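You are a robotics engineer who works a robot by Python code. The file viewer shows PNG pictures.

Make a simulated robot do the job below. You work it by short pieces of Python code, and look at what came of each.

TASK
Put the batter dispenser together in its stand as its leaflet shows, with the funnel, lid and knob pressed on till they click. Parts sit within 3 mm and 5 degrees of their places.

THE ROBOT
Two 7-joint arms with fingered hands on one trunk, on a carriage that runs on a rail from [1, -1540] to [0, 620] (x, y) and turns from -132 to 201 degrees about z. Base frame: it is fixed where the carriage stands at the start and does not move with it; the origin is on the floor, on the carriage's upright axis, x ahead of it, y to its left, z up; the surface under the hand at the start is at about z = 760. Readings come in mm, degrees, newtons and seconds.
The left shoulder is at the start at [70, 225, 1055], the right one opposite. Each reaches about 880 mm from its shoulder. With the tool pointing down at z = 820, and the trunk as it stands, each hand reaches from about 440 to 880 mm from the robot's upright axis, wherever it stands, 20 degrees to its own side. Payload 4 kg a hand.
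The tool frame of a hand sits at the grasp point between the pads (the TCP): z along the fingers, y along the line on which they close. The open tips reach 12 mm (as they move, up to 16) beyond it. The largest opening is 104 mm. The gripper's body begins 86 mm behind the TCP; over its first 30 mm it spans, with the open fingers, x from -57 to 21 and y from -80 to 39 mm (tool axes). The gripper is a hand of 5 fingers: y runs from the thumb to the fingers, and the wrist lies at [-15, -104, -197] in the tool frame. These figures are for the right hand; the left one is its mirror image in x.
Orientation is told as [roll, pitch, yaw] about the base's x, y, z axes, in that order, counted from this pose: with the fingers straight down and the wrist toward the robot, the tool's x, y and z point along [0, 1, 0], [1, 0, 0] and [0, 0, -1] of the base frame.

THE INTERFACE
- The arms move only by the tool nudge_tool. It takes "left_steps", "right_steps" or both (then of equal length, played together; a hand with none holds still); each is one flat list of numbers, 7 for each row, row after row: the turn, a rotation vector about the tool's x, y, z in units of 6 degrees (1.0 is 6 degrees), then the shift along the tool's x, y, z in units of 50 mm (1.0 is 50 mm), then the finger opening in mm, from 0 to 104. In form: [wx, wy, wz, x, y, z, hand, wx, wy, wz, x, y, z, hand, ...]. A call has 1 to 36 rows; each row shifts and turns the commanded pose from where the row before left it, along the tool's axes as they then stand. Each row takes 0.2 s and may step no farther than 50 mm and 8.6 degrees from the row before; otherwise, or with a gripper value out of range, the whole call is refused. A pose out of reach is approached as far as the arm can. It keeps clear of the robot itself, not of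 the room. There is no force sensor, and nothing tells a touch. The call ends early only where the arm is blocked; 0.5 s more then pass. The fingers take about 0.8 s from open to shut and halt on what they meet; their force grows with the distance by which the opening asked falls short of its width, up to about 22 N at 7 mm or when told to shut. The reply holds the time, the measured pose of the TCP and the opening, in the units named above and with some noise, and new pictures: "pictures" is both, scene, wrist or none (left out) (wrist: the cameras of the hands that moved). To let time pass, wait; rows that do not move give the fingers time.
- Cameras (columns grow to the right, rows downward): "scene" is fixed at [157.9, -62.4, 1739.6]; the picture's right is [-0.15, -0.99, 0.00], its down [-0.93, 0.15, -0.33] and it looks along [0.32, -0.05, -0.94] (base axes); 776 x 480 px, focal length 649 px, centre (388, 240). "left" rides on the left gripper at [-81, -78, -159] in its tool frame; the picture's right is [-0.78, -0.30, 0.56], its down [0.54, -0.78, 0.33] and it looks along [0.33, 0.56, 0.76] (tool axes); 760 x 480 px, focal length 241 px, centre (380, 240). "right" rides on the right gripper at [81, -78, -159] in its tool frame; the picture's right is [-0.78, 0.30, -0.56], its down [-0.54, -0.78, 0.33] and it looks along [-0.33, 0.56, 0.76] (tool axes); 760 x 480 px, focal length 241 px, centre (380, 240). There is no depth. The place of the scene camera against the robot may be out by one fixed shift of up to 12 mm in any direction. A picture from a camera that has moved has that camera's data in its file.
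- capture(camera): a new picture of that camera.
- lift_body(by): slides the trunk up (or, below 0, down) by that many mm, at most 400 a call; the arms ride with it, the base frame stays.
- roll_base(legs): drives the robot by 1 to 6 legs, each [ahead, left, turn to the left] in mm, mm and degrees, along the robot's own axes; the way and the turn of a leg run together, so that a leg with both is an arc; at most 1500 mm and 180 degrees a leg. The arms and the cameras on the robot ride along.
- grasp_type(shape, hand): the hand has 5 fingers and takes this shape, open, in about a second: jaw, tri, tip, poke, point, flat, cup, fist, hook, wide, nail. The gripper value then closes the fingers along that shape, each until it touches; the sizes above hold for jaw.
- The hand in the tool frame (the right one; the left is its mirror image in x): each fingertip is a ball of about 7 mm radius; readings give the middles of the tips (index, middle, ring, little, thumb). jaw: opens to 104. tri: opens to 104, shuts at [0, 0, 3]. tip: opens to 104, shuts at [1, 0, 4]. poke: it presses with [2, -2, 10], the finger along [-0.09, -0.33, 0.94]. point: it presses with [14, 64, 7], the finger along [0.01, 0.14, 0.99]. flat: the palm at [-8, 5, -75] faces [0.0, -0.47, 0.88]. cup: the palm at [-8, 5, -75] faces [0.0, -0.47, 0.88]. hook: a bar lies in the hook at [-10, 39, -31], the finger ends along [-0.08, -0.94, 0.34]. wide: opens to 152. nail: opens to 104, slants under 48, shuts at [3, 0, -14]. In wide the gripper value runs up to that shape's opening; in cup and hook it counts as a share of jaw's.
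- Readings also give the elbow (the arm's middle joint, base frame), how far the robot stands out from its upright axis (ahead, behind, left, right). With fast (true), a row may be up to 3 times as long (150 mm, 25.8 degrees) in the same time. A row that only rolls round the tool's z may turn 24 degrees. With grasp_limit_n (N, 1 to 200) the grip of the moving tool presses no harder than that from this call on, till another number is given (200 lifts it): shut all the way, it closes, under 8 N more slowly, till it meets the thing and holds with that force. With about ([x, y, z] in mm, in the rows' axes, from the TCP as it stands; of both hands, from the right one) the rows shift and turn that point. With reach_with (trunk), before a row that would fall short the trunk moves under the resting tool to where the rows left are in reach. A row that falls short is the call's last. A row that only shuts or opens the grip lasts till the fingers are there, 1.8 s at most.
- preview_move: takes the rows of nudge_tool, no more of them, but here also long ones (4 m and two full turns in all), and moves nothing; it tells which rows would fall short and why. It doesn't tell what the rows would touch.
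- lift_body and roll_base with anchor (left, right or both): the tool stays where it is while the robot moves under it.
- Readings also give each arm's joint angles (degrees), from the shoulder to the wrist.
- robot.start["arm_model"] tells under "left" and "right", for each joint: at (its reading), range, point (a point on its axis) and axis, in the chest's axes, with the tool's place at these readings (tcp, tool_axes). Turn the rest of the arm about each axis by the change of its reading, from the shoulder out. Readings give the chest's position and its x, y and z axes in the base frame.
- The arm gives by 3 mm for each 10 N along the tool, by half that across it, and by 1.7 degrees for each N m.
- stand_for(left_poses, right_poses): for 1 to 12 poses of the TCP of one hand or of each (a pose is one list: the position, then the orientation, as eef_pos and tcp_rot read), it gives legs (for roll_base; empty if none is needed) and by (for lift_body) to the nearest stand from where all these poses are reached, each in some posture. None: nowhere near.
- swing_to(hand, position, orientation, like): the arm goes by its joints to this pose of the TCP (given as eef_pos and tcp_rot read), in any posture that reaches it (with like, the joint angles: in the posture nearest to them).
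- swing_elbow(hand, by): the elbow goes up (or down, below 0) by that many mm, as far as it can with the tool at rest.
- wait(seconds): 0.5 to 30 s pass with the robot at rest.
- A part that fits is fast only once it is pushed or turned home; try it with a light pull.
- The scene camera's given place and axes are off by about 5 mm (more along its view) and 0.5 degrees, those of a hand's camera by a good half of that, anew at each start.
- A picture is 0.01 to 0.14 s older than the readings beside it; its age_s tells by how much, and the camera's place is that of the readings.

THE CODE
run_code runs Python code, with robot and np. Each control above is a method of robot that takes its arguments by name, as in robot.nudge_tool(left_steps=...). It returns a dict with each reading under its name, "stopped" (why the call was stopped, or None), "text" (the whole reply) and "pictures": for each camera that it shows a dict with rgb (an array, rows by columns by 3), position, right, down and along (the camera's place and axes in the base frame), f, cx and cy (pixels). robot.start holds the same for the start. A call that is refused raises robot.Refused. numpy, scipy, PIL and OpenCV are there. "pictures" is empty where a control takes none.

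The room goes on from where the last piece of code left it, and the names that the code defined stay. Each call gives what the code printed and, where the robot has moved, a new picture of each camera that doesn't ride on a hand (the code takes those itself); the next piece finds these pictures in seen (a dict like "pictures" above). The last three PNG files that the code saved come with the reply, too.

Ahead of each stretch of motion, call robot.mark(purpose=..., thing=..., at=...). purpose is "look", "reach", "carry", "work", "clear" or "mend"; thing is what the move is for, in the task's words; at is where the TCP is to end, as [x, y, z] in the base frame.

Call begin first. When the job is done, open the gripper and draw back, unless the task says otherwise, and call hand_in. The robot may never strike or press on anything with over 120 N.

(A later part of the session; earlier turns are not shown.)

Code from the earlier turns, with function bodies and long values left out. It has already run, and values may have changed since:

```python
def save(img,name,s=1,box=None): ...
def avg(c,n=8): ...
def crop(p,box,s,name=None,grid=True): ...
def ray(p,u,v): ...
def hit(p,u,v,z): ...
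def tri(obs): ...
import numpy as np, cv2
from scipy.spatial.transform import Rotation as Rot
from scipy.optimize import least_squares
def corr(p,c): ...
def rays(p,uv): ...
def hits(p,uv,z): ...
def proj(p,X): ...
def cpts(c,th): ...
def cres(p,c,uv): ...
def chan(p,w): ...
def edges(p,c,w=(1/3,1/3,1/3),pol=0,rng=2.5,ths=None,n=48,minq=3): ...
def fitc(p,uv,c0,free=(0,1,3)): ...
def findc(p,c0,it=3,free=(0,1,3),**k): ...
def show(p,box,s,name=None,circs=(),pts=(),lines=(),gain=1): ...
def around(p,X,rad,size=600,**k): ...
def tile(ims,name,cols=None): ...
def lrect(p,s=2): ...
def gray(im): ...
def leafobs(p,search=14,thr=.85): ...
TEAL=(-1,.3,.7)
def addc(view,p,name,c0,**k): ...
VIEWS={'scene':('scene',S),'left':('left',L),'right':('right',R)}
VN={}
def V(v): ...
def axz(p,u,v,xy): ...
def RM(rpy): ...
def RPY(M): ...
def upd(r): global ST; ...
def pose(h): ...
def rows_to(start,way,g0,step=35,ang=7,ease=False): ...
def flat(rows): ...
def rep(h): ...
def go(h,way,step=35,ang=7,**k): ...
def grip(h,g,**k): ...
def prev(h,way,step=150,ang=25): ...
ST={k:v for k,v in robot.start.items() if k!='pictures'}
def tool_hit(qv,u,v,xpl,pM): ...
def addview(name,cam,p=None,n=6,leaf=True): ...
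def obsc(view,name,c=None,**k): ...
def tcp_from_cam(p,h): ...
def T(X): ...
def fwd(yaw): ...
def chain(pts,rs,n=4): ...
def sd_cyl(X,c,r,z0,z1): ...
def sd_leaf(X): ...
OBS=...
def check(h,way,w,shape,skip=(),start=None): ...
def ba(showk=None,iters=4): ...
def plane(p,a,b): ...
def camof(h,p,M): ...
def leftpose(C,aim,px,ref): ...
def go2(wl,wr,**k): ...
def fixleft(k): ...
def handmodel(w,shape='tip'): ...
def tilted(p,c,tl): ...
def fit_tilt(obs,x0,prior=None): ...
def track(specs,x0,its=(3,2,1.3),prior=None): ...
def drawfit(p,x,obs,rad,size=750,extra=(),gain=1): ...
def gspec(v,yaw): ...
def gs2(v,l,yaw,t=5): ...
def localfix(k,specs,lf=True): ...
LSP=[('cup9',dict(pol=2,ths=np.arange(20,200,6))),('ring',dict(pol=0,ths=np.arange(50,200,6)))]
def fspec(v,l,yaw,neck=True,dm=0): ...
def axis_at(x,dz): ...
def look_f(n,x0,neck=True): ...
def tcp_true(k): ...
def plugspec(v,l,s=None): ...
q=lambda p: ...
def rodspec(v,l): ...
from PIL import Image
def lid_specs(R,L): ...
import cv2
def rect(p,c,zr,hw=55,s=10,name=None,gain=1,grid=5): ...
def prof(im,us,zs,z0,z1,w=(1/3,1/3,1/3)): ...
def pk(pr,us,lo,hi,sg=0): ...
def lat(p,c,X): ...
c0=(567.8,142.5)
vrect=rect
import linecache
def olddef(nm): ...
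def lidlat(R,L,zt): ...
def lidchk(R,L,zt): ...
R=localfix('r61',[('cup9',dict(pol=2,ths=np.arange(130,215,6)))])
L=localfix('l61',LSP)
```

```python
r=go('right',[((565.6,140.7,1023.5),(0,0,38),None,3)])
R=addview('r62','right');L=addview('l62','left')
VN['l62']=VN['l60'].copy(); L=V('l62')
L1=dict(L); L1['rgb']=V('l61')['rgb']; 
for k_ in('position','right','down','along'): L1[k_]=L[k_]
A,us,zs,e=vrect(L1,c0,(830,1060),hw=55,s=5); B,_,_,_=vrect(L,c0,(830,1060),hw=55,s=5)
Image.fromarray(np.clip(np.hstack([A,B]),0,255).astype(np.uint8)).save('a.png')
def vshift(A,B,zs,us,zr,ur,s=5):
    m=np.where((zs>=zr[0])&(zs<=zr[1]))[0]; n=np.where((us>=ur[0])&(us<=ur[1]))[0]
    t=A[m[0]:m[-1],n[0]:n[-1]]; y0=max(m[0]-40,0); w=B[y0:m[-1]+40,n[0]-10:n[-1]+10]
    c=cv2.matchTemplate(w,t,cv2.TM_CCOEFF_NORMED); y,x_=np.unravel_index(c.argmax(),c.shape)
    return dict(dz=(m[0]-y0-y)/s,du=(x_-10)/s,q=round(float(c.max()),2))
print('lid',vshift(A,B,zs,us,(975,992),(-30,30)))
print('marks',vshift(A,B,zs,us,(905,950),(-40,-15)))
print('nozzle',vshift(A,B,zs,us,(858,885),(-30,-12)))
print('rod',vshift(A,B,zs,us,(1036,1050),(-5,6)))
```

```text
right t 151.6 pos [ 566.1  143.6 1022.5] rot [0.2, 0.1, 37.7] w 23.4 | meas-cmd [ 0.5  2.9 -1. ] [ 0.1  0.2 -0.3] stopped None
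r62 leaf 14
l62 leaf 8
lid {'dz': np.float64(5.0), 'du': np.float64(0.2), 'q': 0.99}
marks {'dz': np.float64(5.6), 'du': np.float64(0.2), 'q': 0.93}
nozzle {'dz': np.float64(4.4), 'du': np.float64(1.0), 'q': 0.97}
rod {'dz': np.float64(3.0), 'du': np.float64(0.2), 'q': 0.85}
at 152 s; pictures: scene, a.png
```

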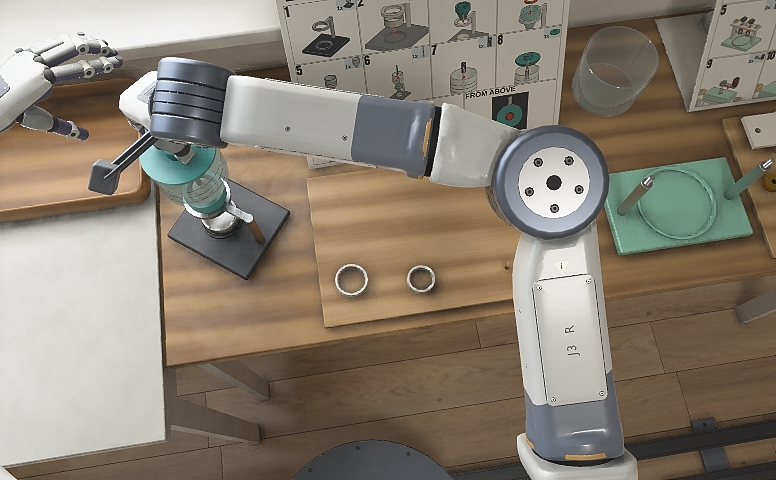

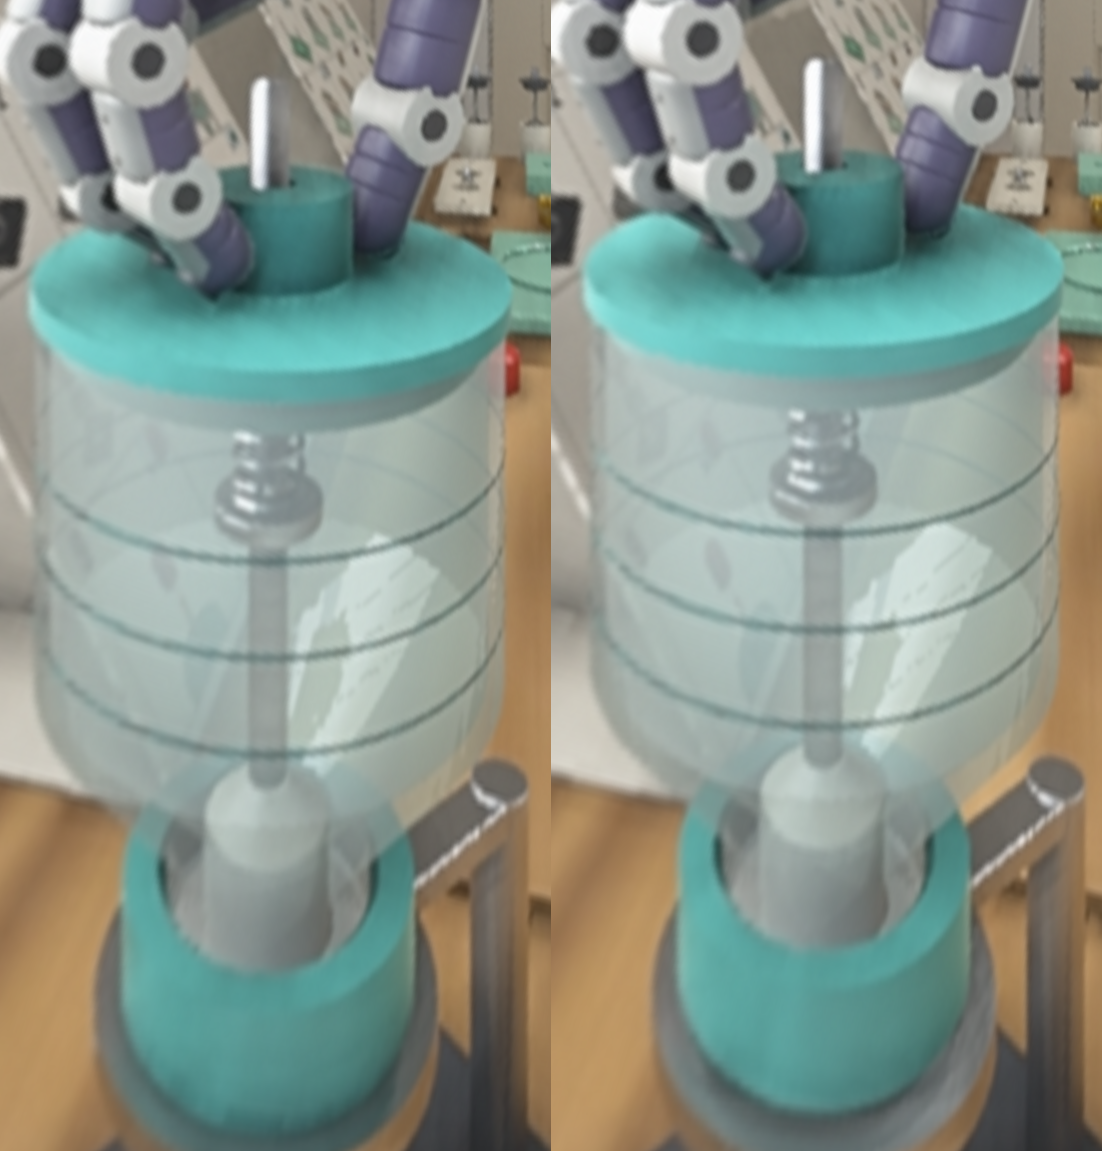

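```python
print(OBS.keys())
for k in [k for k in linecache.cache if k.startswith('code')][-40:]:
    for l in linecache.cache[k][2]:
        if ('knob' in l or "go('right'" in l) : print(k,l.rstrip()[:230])
print(ST['right_joints'] if 'right_joints' in ST else ST.keys())
```

```text
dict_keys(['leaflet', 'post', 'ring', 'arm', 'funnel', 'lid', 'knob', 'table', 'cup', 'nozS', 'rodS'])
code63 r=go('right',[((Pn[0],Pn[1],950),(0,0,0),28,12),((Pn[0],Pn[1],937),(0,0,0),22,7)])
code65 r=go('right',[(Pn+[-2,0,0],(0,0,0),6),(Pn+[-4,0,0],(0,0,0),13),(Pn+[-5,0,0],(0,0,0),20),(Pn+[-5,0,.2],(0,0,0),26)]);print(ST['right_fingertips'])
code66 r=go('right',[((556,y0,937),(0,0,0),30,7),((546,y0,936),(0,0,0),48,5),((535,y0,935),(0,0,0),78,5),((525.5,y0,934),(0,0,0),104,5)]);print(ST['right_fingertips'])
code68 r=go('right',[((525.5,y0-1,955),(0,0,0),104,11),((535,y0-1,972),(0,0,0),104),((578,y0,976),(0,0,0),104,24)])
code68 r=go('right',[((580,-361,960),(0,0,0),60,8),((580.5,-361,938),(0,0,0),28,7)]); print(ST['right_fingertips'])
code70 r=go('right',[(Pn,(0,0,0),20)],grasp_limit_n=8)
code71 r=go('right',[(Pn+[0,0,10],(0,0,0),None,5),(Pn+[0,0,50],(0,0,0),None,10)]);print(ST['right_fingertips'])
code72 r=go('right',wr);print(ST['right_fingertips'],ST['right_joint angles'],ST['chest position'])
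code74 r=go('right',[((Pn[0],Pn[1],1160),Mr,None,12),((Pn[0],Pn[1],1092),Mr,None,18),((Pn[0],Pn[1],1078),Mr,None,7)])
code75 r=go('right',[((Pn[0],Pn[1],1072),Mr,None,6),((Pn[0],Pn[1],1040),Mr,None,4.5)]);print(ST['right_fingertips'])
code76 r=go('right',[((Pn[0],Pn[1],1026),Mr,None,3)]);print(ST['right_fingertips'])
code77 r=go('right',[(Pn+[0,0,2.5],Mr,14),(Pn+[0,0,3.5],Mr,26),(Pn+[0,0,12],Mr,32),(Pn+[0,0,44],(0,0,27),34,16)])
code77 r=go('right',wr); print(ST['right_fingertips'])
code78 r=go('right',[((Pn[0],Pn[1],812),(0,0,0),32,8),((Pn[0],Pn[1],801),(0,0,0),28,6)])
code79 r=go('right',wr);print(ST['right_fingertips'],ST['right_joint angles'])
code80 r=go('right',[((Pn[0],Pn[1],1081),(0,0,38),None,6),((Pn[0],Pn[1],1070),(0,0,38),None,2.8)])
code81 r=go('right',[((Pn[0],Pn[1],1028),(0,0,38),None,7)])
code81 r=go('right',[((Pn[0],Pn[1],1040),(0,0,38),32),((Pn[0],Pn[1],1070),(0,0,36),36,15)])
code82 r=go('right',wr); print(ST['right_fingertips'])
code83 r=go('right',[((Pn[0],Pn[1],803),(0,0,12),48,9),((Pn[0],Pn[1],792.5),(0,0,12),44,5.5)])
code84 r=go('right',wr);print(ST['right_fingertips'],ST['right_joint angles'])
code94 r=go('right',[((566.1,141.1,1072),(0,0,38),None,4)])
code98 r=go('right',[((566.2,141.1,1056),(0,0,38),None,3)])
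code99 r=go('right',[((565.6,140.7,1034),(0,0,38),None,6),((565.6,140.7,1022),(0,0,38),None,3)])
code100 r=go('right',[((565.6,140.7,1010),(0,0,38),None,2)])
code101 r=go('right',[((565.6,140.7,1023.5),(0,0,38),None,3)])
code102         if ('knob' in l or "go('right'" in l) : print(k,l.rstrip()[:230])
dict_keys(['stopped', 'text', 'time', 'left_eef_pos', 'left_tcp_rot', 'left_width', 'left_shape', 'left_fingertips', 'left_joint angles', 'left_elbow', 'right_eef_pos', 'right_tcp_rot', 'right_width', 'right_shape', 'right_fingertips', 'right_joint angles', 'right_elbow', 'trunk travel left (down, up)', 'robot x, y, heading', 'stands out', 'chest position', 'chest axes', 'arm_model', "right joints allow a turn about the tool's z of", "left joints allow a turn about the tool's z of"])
at 152 s; pictures: none, as the robot has not moved
```

```python
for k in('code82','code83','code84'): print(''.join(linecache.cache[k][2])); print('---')
print([k for k in VIEWS])
OBS.pop('lid',None)
outs=[]
for k in ('r55','r56','r54'):
    p=V(k); print(k,p['position'].round(),proj(p,np.array([534,-351,782.])).round())
    outs.append(around(p,np.array([545,-351,782.]),55,size=500)[:480,:480])
Image.fromarray(np.hstack(outs).astype(np.uint8)).save('a.png')
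s0=robot.start['pictures']['scene']
Image.fromarray(s0['rgb']).crop((280,0,580,170)).resize((1500,850),Image.BICUBIC).save('b.png')
```

```text
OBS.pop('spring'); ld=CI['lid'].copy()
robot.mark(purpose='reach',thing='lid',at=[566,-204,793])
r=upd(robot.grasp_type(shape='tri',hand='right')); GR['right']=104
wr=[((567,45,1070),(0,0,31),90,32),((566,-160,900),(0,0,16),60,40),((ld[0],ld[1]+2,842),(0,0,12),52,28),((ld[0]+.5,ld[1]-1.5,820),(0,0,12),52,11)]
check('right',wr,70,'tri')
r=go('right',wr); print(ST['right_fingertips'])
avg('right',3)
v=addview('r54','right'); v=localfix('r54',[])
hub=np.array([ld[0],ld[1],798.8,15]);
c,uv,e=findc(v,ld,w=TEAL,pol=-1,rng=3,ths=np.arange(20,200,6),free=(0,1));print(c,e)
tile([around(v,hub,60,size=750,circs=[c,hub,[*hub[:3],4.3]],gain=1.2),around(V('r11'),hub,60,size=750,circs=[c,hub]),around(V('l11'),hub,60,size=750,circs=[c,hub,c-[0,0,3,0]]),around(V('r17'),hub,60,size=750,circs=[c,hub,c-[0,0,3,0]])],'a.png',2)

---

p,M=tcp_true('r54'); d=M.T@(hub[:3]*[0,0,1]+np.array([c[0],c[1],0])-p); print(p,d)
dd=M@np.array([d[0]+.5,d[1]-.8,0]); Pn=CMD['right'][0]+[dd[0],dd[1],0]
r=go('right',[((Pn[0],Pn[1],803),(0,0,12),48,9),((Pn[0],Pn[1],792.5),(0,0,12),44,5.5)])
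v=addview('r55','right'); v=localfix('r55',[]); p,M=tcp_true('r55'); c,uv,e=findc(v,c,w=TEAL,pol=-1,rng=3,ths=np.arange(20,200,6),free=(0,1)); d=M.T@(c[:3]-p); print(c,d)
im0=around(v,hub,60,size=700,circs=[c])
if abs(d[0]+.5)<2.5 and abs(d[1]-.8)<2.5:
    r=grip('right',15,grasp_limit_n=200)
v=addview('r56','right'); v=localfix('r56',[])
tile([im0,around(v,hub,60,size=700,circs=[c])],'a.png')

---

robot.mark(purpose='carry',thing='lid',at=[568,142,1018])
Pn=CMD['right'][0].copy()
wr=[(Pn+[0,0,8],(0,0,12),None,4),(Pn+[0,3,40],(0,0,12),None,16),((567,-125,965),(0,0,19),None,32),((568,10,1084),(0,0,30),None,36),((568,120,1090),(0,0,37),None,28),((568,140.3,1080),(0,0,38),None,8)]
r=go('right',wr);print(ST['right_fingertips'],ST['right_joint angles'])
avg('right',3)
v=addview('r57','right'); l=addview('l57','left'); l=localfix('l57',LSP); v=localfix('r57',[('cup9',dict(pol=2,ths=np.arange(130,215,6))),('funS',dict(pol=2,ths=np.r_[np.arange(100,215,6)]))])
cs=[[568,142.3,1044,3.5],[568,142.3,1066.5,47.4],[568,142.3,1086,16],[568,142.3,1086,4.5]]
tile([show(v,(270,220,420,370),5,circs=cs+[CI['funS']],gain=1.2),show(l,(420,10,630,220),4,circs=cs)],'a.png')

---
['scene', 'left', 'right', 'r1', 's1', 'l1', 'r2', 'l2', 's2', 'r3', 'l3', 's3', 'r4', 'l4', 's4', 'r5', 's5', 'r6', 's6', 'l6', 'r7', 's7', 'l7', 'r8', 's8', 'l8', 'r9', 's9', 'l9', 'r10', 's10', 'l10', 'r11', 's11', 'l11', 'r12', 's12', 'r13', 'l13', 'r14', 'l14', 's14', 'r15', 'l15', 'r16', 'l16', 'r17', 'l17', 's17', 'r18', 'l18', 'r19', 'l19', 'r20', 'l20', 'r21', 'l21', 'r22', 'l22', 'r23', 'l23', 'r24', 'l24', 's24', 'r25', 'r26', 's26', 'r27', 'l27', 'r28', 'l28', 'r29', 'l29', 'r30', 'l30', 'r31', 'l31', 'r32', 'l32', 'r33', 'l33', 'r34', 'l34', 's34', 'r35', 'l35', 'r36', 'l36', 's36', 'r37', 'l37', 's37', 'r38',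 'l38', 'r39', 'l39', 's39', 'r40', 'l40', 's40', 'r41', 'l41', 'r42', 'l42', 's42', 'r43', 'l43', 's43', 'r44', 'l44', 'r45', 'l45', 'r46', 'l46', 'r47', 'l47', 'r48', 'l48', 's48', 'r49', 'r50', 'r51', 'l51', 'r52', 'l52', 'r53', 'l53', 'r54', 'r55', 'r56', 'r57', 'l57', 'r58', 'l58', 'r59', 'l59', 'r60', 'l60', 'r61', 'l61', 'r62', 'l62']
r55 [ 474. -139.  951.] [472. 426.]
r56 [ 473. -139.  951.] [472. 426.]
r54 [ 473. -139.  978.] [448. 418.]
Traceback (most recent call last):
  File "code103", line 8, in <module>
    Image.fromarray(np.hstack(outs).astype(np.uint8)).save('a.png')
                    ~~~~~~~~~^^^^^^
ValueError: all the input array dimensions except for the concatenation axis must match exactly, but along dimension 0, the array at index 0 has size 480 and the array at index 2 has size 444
at 152 s; pictures: none, as the robot has not moved
```

```python
K=np.array([534,-351,794,14.5])
ks=['r49','r50','r54','r41','r42','r43']
for k in ks: print(k,V(k)['position'].round(),proj(V(k),K[:3]).round())
tile([around(V(k),K[:3]-[0,0,10],45,size=500,circs=[K,K-[0,0,24,0]]) for k in ks],'a.png',3)
s0=robot.start['pictures']['scene']
Image.fromarray(s0['rgb']).crop((280,0,580,170)).resize((1500,850),Image.BICUBIC).save('b.png')
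```

```text
r49 [ 511. -214.  960.] [408. 386.]
r50 [ 511. -214.  960.] [407. 386.]
r54 [ 473. -139.  978.] [458. 421.]
r41 [ 504. -278. 1097.] [289. 343.]
r42 [ 505. -278. 1147.] [278. 344.]
r43 [ 461.  177. 1342.] [394. 538.]
Traceback (most recent call last):
  File "code104", line 4, in <module>
    tile([around(V(k),K[:3]-[0,0,10],45,size=500,circs=[K,K-[0,0,24,0]]) for k in ks],'a.png',3)
          ~~~~~~^^^^^^^^^^^^^^^^^^^^^^^^^^^^^^^^^^^^^^^^^^^^^^^^^^^^^^^^
cv2.error: OpenCV(4.12.0) /io/opencv/modules/imgproc/src/resize.cpp:4208: error: (-215:Assertion failed) !ssize.empty() in function 'resize'
at 152 s; pictures: none, as the robot has not moved
```

```python
ks=['r49','r50','r54','r41','r42','r40']
tile([around(V(k),K[:3]-[0,0,10],45,size=500,circs=[K,K-[0,0,24,0]]) for k in ks],'a.png',3)
s0=robot.start['pictures']['scene']
Image.fromarray(s0['rgb']).crop((280,0,580,170)).resize((1500,850),Image.BICUBIC).save('b.png')
im=lrect(V('r49'),3); Image.fromarray(im.astype(np.uint8)).save('c.png')
```

```text
at 152 s; pictures: a.png, b.png, c.png
```

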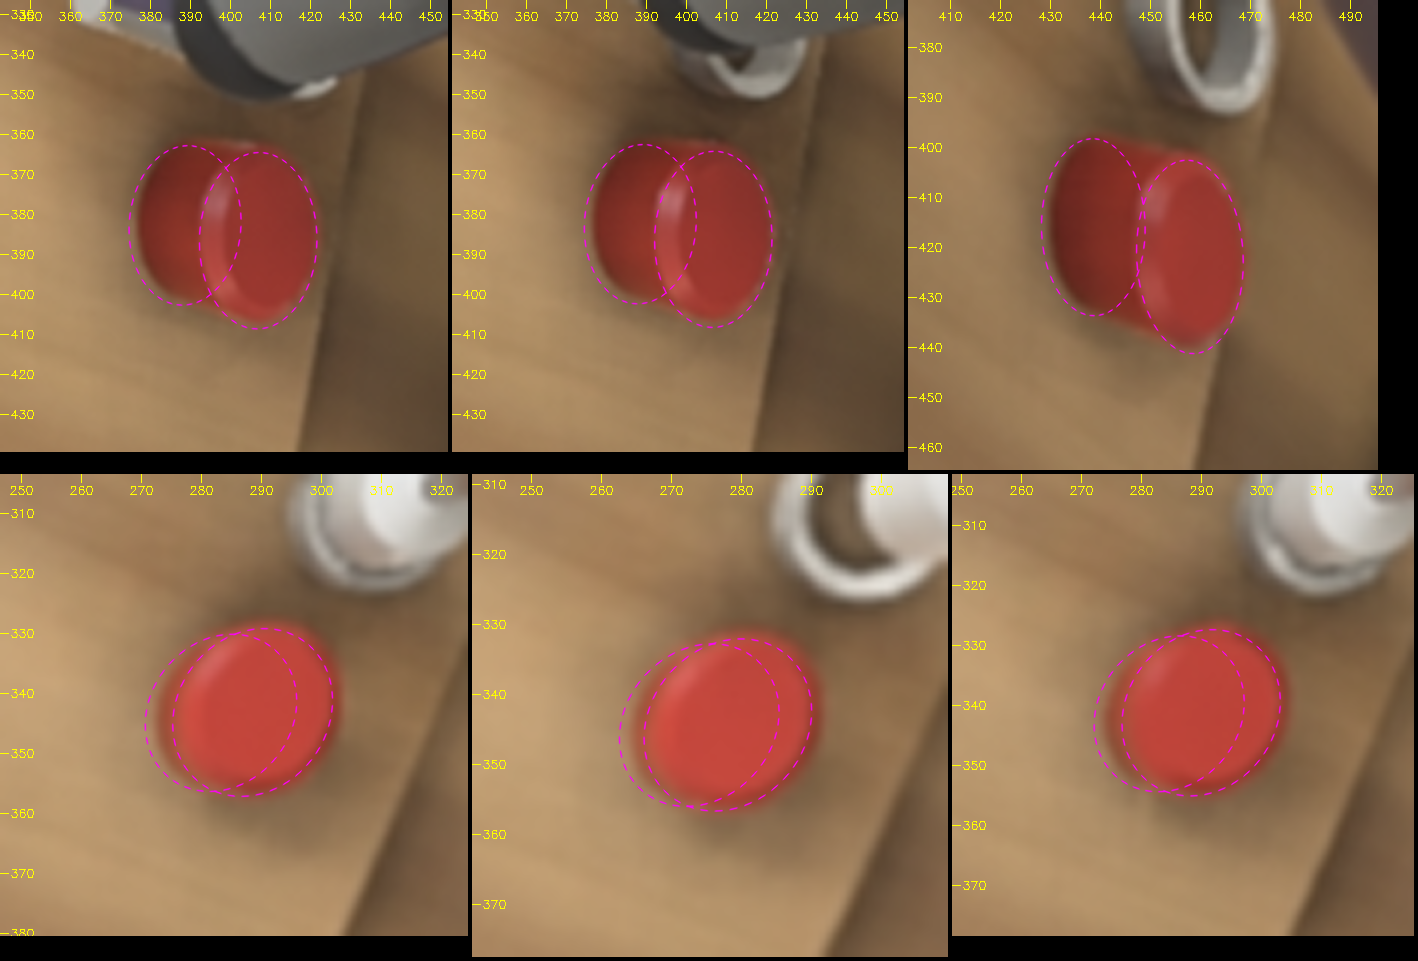

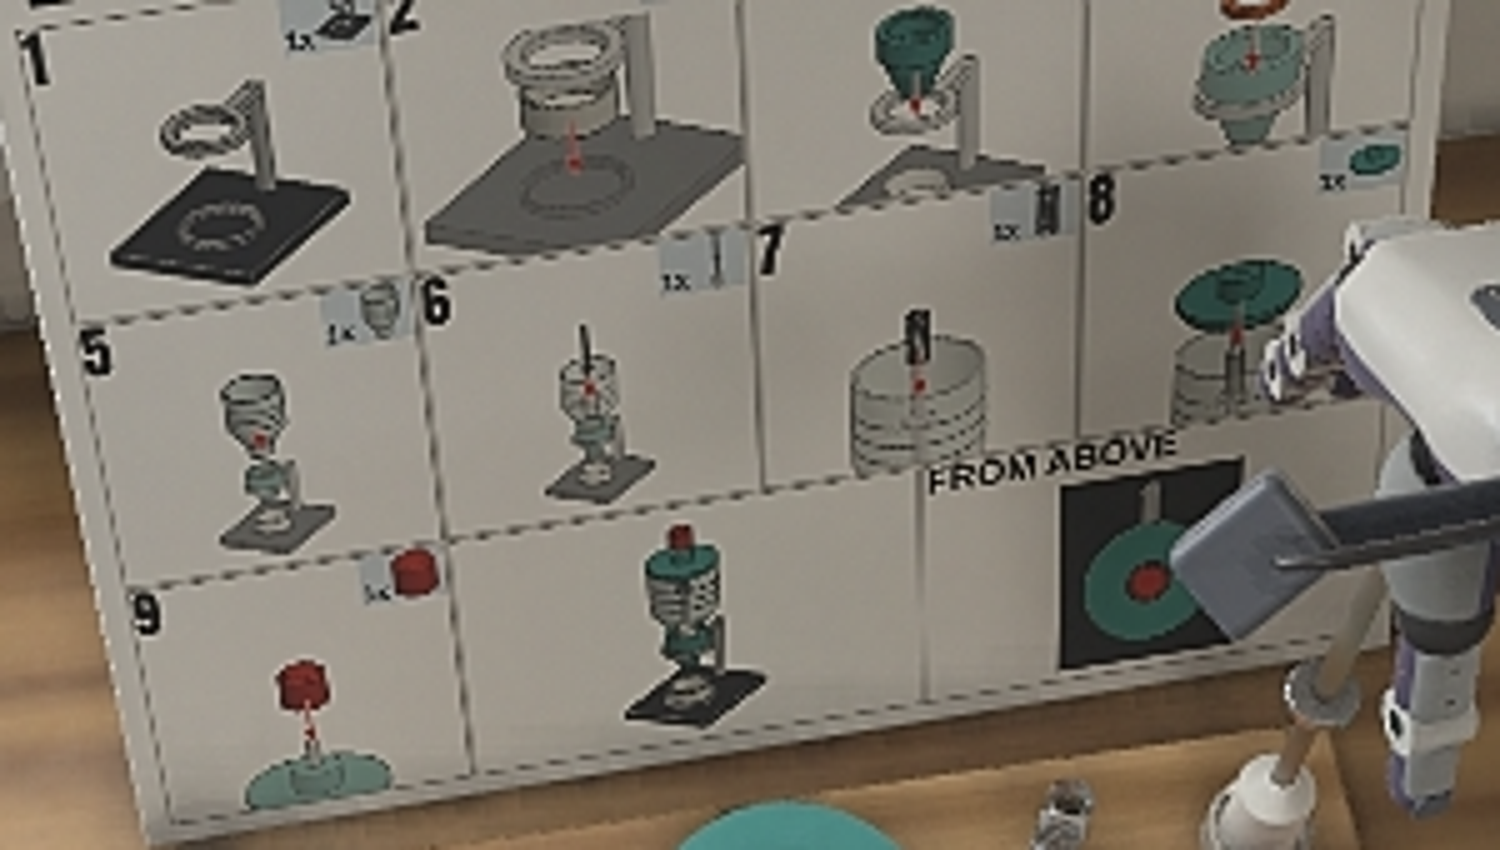

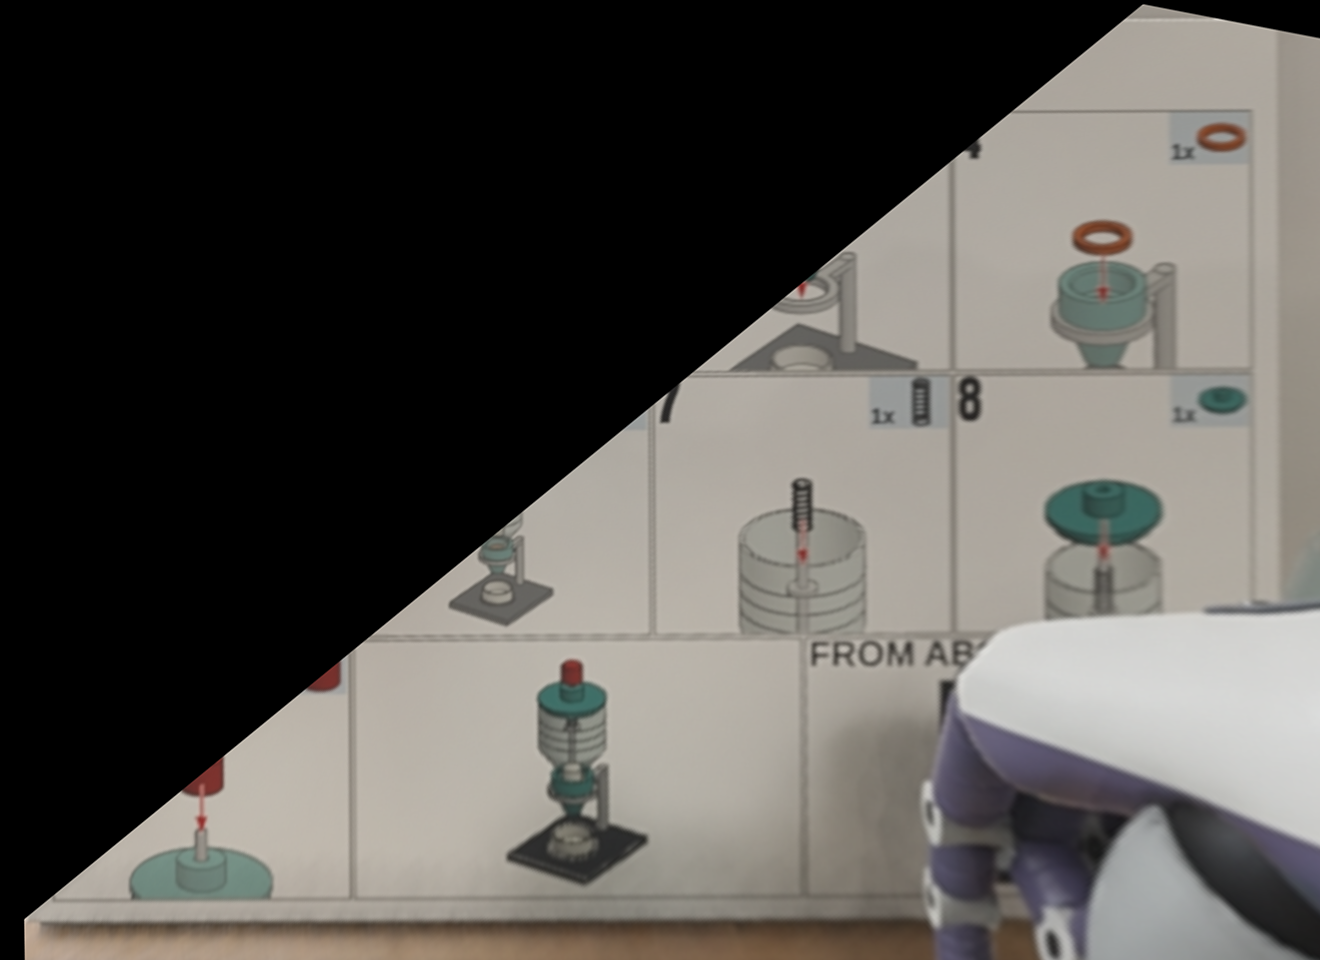

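```python
RED=(1,-.6,-.4)
Hc=np.array([581,-359,785,17.])
tile([around(V(k),[565,-355,780],60,size=600,circs=[Hc,Hc-[0,0,15,0],K+[1.5,.5,0,0],K+[1.5,.5,-24,0]]) for k in ('r42','r54')],'a.png',2)
print(olddef('handmodel')[-1][1])
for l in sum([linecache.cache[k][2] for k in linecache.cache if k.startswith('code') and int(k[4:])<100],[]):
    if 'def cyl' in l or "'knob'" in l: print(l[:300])
for yw in (38,45,52,60):
    print(yw); prev('right',[((565.6,140.7,1075),(0,0,38),50),((555,-100,1060),(0,0,40),50),((535.5,-350.5,840),(0,0,yw),44),((535.5,-350.5,786.5),(0,0,yw),44)])
```

```text
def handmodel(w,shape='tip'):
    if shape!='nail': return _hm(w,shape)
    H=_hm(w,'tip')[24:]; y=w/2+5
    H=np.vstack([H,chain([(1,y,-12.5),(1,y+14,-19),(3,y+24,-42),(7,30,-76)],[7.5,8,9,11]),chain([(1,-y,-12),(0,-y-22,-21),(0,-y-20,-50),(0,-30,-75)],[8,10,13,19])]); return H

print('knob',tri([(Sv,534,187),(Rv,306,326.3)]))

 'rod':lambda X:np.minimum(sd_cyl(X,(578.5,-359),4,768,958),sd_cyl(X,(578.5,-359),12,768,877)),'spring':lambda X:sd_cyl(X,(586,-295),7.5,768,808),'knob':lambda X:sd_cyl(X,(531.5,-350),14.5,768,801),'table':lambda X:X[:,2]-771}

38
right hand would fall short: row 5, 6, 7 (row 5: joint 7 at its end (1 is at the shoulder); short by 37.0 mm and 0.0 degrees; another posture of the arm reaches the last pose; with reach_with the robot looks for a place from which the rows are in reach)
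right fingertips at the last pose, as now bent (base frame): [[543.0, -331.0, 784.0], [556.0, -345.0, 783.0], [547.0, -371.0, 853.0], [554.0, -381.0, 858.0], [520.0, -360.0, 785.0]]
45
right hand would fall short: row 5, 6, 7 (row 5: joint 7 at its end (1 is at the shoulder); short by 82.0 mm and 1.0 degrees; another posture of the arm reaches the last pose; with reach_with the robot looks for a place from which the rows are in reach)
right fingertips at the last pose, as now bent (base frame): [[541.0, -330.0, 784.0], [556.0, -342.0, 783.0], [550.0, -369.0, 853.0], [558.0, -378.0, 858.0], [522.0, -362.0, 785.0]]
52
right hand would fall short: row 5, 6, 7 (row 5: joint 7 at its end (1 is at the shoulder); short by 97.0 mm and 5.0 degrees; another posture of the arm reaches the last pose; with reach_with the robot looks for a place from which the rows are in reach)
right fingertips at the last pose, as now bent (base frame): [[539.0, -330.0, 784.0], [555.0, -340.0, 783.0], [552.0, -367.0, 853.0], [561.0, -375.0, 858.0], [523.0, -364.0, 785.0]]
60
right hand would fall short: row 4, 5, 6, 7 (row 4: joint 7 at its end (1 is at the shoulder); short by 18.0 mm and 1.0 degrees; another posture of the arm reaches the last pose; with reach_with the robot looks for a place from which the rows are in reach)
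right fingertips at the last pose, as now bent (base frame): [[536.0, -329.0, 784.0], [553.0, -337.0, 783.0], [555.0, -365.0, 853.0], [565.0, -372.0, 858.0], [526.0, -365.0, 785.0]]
at 152 s; pictures: scene, a.png
```

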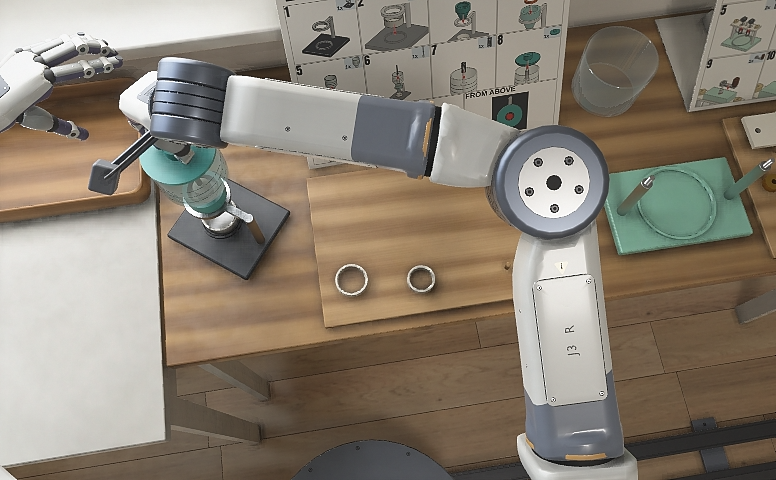

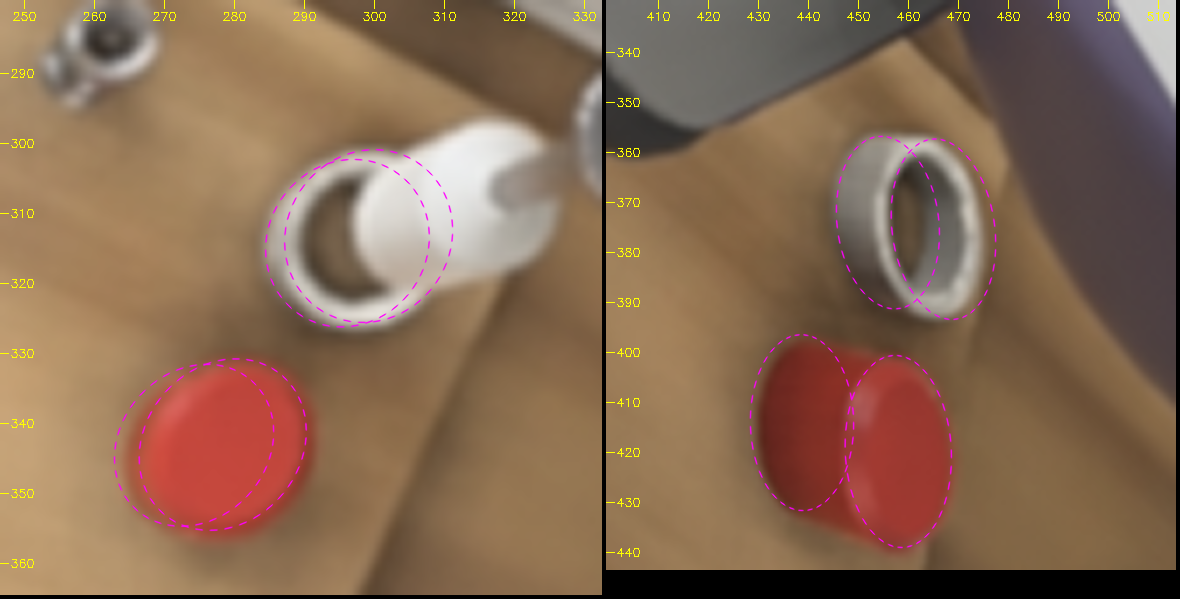

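```python
OBS['knob']=lambda X:sd_cyl(X,(535.5,-350.5),14.4,768,794)
OBS['holder']=lambda X:sd_cyl(X,(579.5,-358.5),17,768,783)
OBS['lidS']=lambda X:np.minimum(sd_cyl(X,(567.5,142.3),47.5,1000,1007),sd_cyl(X,(567.5,142.3),16,1000,1025))
OBS['peg']=lambda X:sd_cyl(X,(420,-283),6,768,790)
YK=-72
wr=[((565.6,140.7,1030),(0,0,38),50),((565.6,138,1066),(0,0,36),52),((562,50,1075),(0,0,18),52),((548,-170,975),(0,0,-32),50),((536,-335,855),(0,0,YK+4),46),((535.5,-350.5,822),(0,0,YK),46),((535.5,-350.5,786.5),(0,0,YK),42)]
prev('right',wr); check('right',wr,46,'tri')
print(OBS['funnel'](np.array([[568,142,1003.],[520,142,990]])))
```

```text
every row is in reach
right fingertips at the last pose, as now bent (base frame): [[549.0, -362.0, 783.0], [532.0, -370.0, 782.0], [510.0, -352.0, 852.0], [499.0, -355.0, 857.0], [529.0, -330.0, 784.0]]
[ 566.  141. 1030.] {'funnel': (10, (0, 30, 4)), 'rodS': (16, (0, 30, 4)), 'lidS': (4, (0, 30, 4))}
[ 566.  138. 1066.] {'funnel': (16, (0, 30, 4)), 'rodS': (15, (0, 30, 4)), 'lidS': (4, (0, 30, 4))}
[ 562   50 1075] {'rodS': (18, (0, 30, 4))}
[ 548 -170  975] {}
[ 536 -335  855] {}
[ 536. -350.  822.] {'knob': (21, (0, 30, 4))}
[ 536. -350.  786.] {'knob': (8, (0, -30, 3)), 'table': (4, (0, 30, 4)), 'holder': (16, (0, 30, 4))}
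[0.5        0.58310827]
at 152 s; pictures: scene
```

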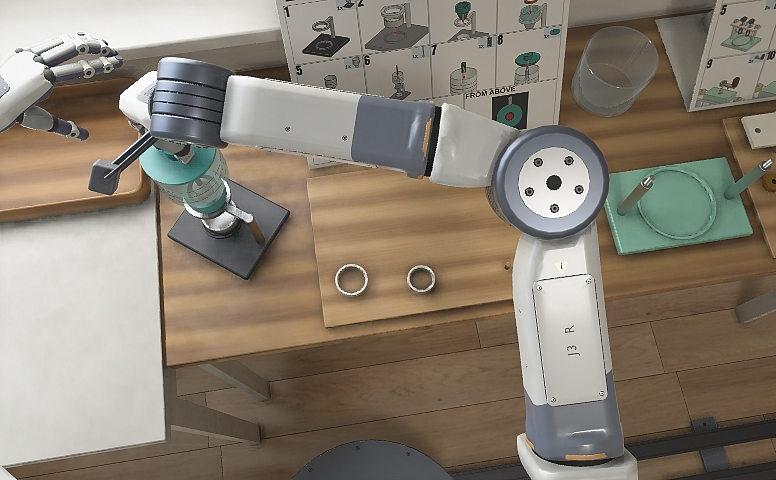

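```python
robot.mark(purpose='work',thing='lid',at=[565.6,140.7,1018])
r=go('right',[((565.6,140.5,1017.5),(0,0,38),None,2)])
robot.mark(purpose='clear',thing='lid',at=[565.6,138,1066])
r=go('right',[((565.6,140.5,1018.5),(0,0,38),28),((565.6,140.5,1020),(0,0,38),38),((565.6,140.5,1028),(0,0,38),46),((565.6,140,1066),(0,0,37),50,19)])
L=addview('l63','left'); R=addview('r63','right')
robot.mark(purpose='reach',thing='knob',at=[535.5,-350.5,786.5])
wr=[((562,50,1075),(0,0,18),50,32),((548,-170,975),(0,0,-32),50,36),((536,-335,855),(0,0,YK+4),46,32),((535.5,-350.5,822),(0,0,YK),46,14)]
r=go('right',wr,ang=8); print(ST['right_fingertips'],ST['right_joint angles'])
avg('right',3)
v=addview('r64','right'); v=localfix('r64',[])
K=np.array([535.5,-350.5,794,14.4])
Image.fromarray(v['rgb'].astype(np.uint8)).resize((1520,960),Image.BICUBIC).save('b.png')
tile([around(v,K[:3],60,size=750,circs=[K,K-[0,0,24,0],[579.5,-358.5,782,17]],gain=1.1),around(V('l63'),[568,142,960],120,size=750)],'a.png',2)
```

```text
right t 152.9 pos [ 566.4  141.9 1017.9] rot [0.2, 0.0, 37.8] w 24.9 | meas-cmd [0.8 1.4 0.4] [ 0.2  0.1 -0.2] stopped None
right t 154.7 pos [ 566.6  141.7 1065.8] rot [0.0, -0.1, 36.7] w 49.9 | meas-cmd [ 1.   1.7 -0.2] [ 0.1 -0.1 -0.3] stopped None
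l63 leaf 14
r63 leaf 19
right t 159.1 pos [ 536.6 -348.1  823.1] rot [0.1, 0.1, -72.1] w 46.5 | meas-cmd [1.1 2.4 1.1] [ 0.1 -0.1 -0.1] stopped None
[[9.2, 30.6, 3.5], [-9.2, 30.4, 3.9], [-25.2, -6.9, -54.7], [-36.5, -8.1, -61.6], [-0.6, -31.6, 3.2]] [113.5, 49.5, -127.5, 107.7, -110.8, 90.1, -50.5]
r64 leaf 3
r64 [ 0.8  -0.19  1.5   0.    0.05  0.02] 0.21 []
at 159 s; pictures: scene, b.png, a.png
```

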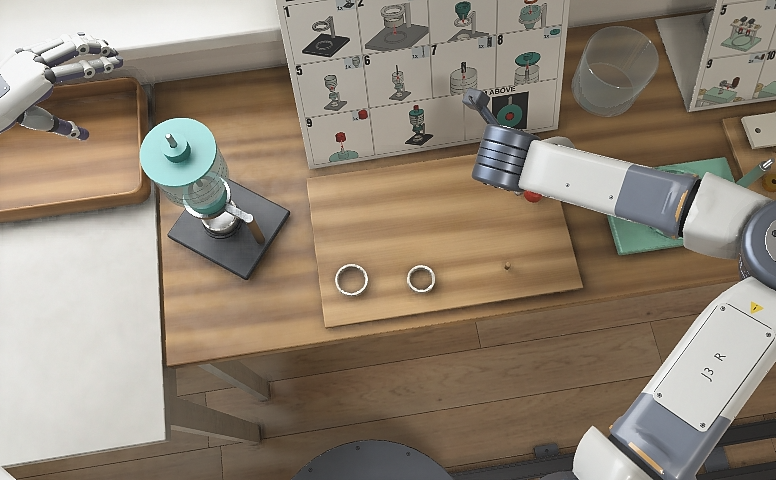

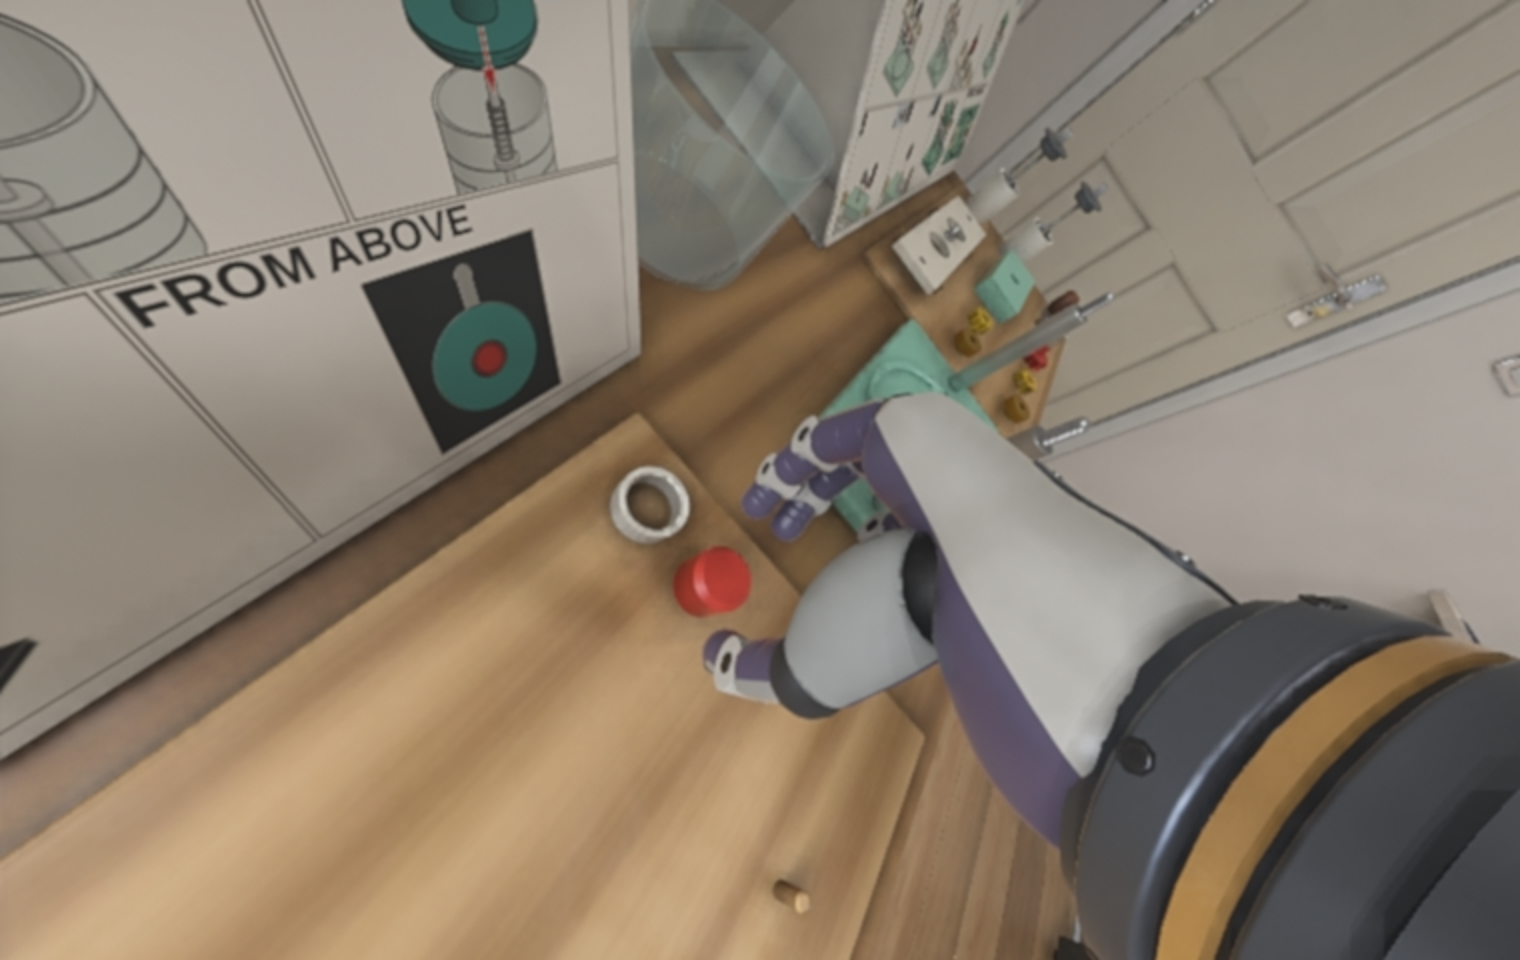

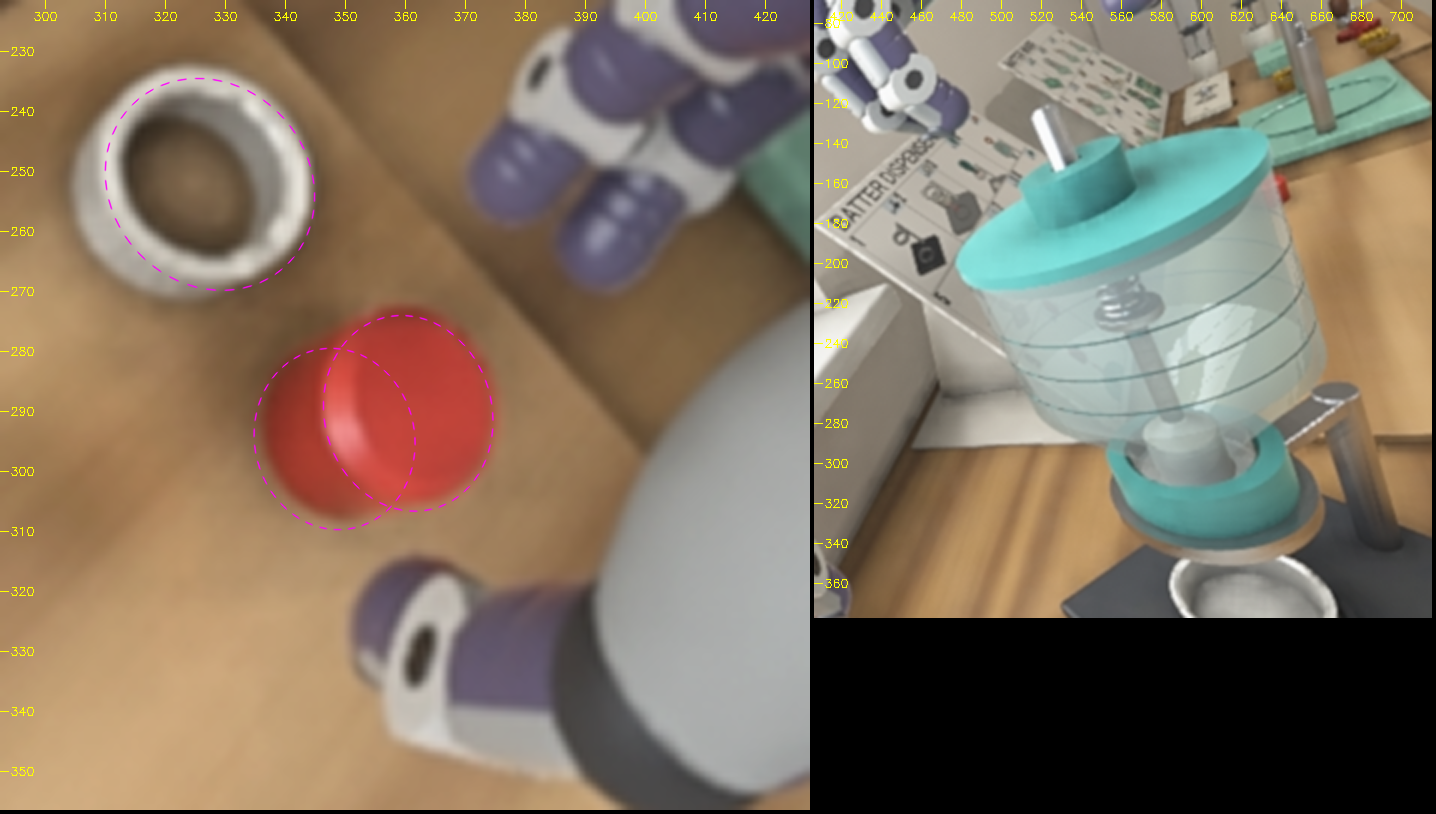

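```python
from scipy.spatial import ConvexHull
from scipy.ndimage import map_coordinates, gaussian_filter1d
def redness(rgb):
    a=rgb.astype(float); return (a[...,0]-a[...,1]*1.0-0*a[...,2])/(a.sum(-1)+30)
def kpts(c,rr,hh,tl=(0,0),fil=3.):
    th=np.radians(np.arange(0,360,6)); pr=[(rr,0),(rr,hh-fil)]+[(rr-fil+fil*np.cos(a),hh-fil+fil*np.sin(a)) for a in np.radians([22,45,67,90])]
    P=np.vstack([np.c_[r_*np.cos(th),r_*np.sin(th),np.full(len(th),z)] for r_,z in pr])
    return np.array(c)+Rot.from_rotvec(np.radians([tl[0],tl[1],0])).apply(P)
def hull(p,P):
    uv=proj(p,P); return uv[ConvexHull(uv).vertices]
def sdist(H,Q):
    a=H; b=np.roll(H,-1,0); d=b-a; n=np.c_[d[:,1],-d[:,0]]; n/=np.linalg.norm(n,axis=1)[:,None]+1e-9
    return (np.einsum('qk,ek->qe',Q,n)-(a*n).sum(1)).max(1)
def kedges(p,P,rng=3,N=60,keep=None):
    H=hull(p,P); Hc_=np.vstack([H,H[:1]]); s=np.r_[0,np.cumsum(np.linalg.norm(np.diff(Hc_,axis=0),axis=1))]
    t=np.linspace(0,s[-1],N,endpoint=False); f=lambda t:np.c_[np.interp(t%s[-1],s,Hc_[:,0]),np.interp(t%s[-1],s,Hc_[:,1])]
    Q=f(t); d=f(t+1)-f(t-1); n=np.c_[d[:,1],-d[:,0]]; n/=np.linalg.norm(n,axis=1)[:,None]
    a=p['rgb'].astype(float); out=[]; o=np.arange(-rng-2,rng+2.01,.1)
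    for q,nn in zip(Q,n):
        if keep is not None and not keep(q): continue
        S=q+o[:,None]*nn; c=np.stack([map_coordinates(a[...,k],[S[:,1],S[:,0]],order=1) for k in range(3)],1)
        ci,co=c[:8].mean(0),c[-8:].mean(0)
        if (ci[0]-ci[1])/(ci.sum()+30)<.18 or (co[0]-co[1])/(co.sum()+30)>.16: continue
        w=co-ci; g=(c-ci)@w/(w@w); i=np.argmax(gaussian_filter1d(g,5,order=1)[15:-15])+15
        out.append(q+o[i]*nn)
    return np.array(out)
ks=['r64','r54','r49','r41','r42']
xk=np.array([535.5,-350.5,770,14.4,24.]+[0]*(2*len(ks)))
for it in range(3):
    E=[kedges(V(k),kpts(xk[:3]+[xk[5+2*i],xk[6+2*i],0],xk[3],xk[4]),rng=3-it*.7) for i,k in enumerate(ks)]
    def f(x): return np.concatenate([sdist(hull(V(k),kpts(x[:3]+[x[5+2*i],x[6+2*i],0],x[3],x[4])),E[i]) for i,k in enumerate(ks)]+[x[5:]*.5])
    rs=least_squares(f,xk,loss='soft_l1',f_scale=.3,diff_step=None); xk=rs.x
print(xk.round(2),np.sqrt(np.mean(rs.fun**2)),[len(e) for e in E])
tile([around(V(k),xk[:3]+[0,0,12],30,size=480,pts=[E[i]],lines=[]) for i,k in enumerate(ks)],'a.png',3)
p,M=tcp_true('r64'); kc=xk[:3]+[xk[5],xk[6],0]; print(p,kc,M.T@(kc-p))
```

```text
[ 535.21 -351.83  771.57   14.56   23.87    0.63   -0.18   -0.27    0.81    0.13    0.39   -0.22   -0.4    -0.11   -0.35] 0.39225918453468156 [60, 60, 60, 60, 60]
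[ 535.25846076 -348.16798284  822.57797556] [ 535.83977251 -352.01055217  771.56960033] [-0.6774526   3.94412167 50.99943694]
at 159 s; pictures: a.png
```

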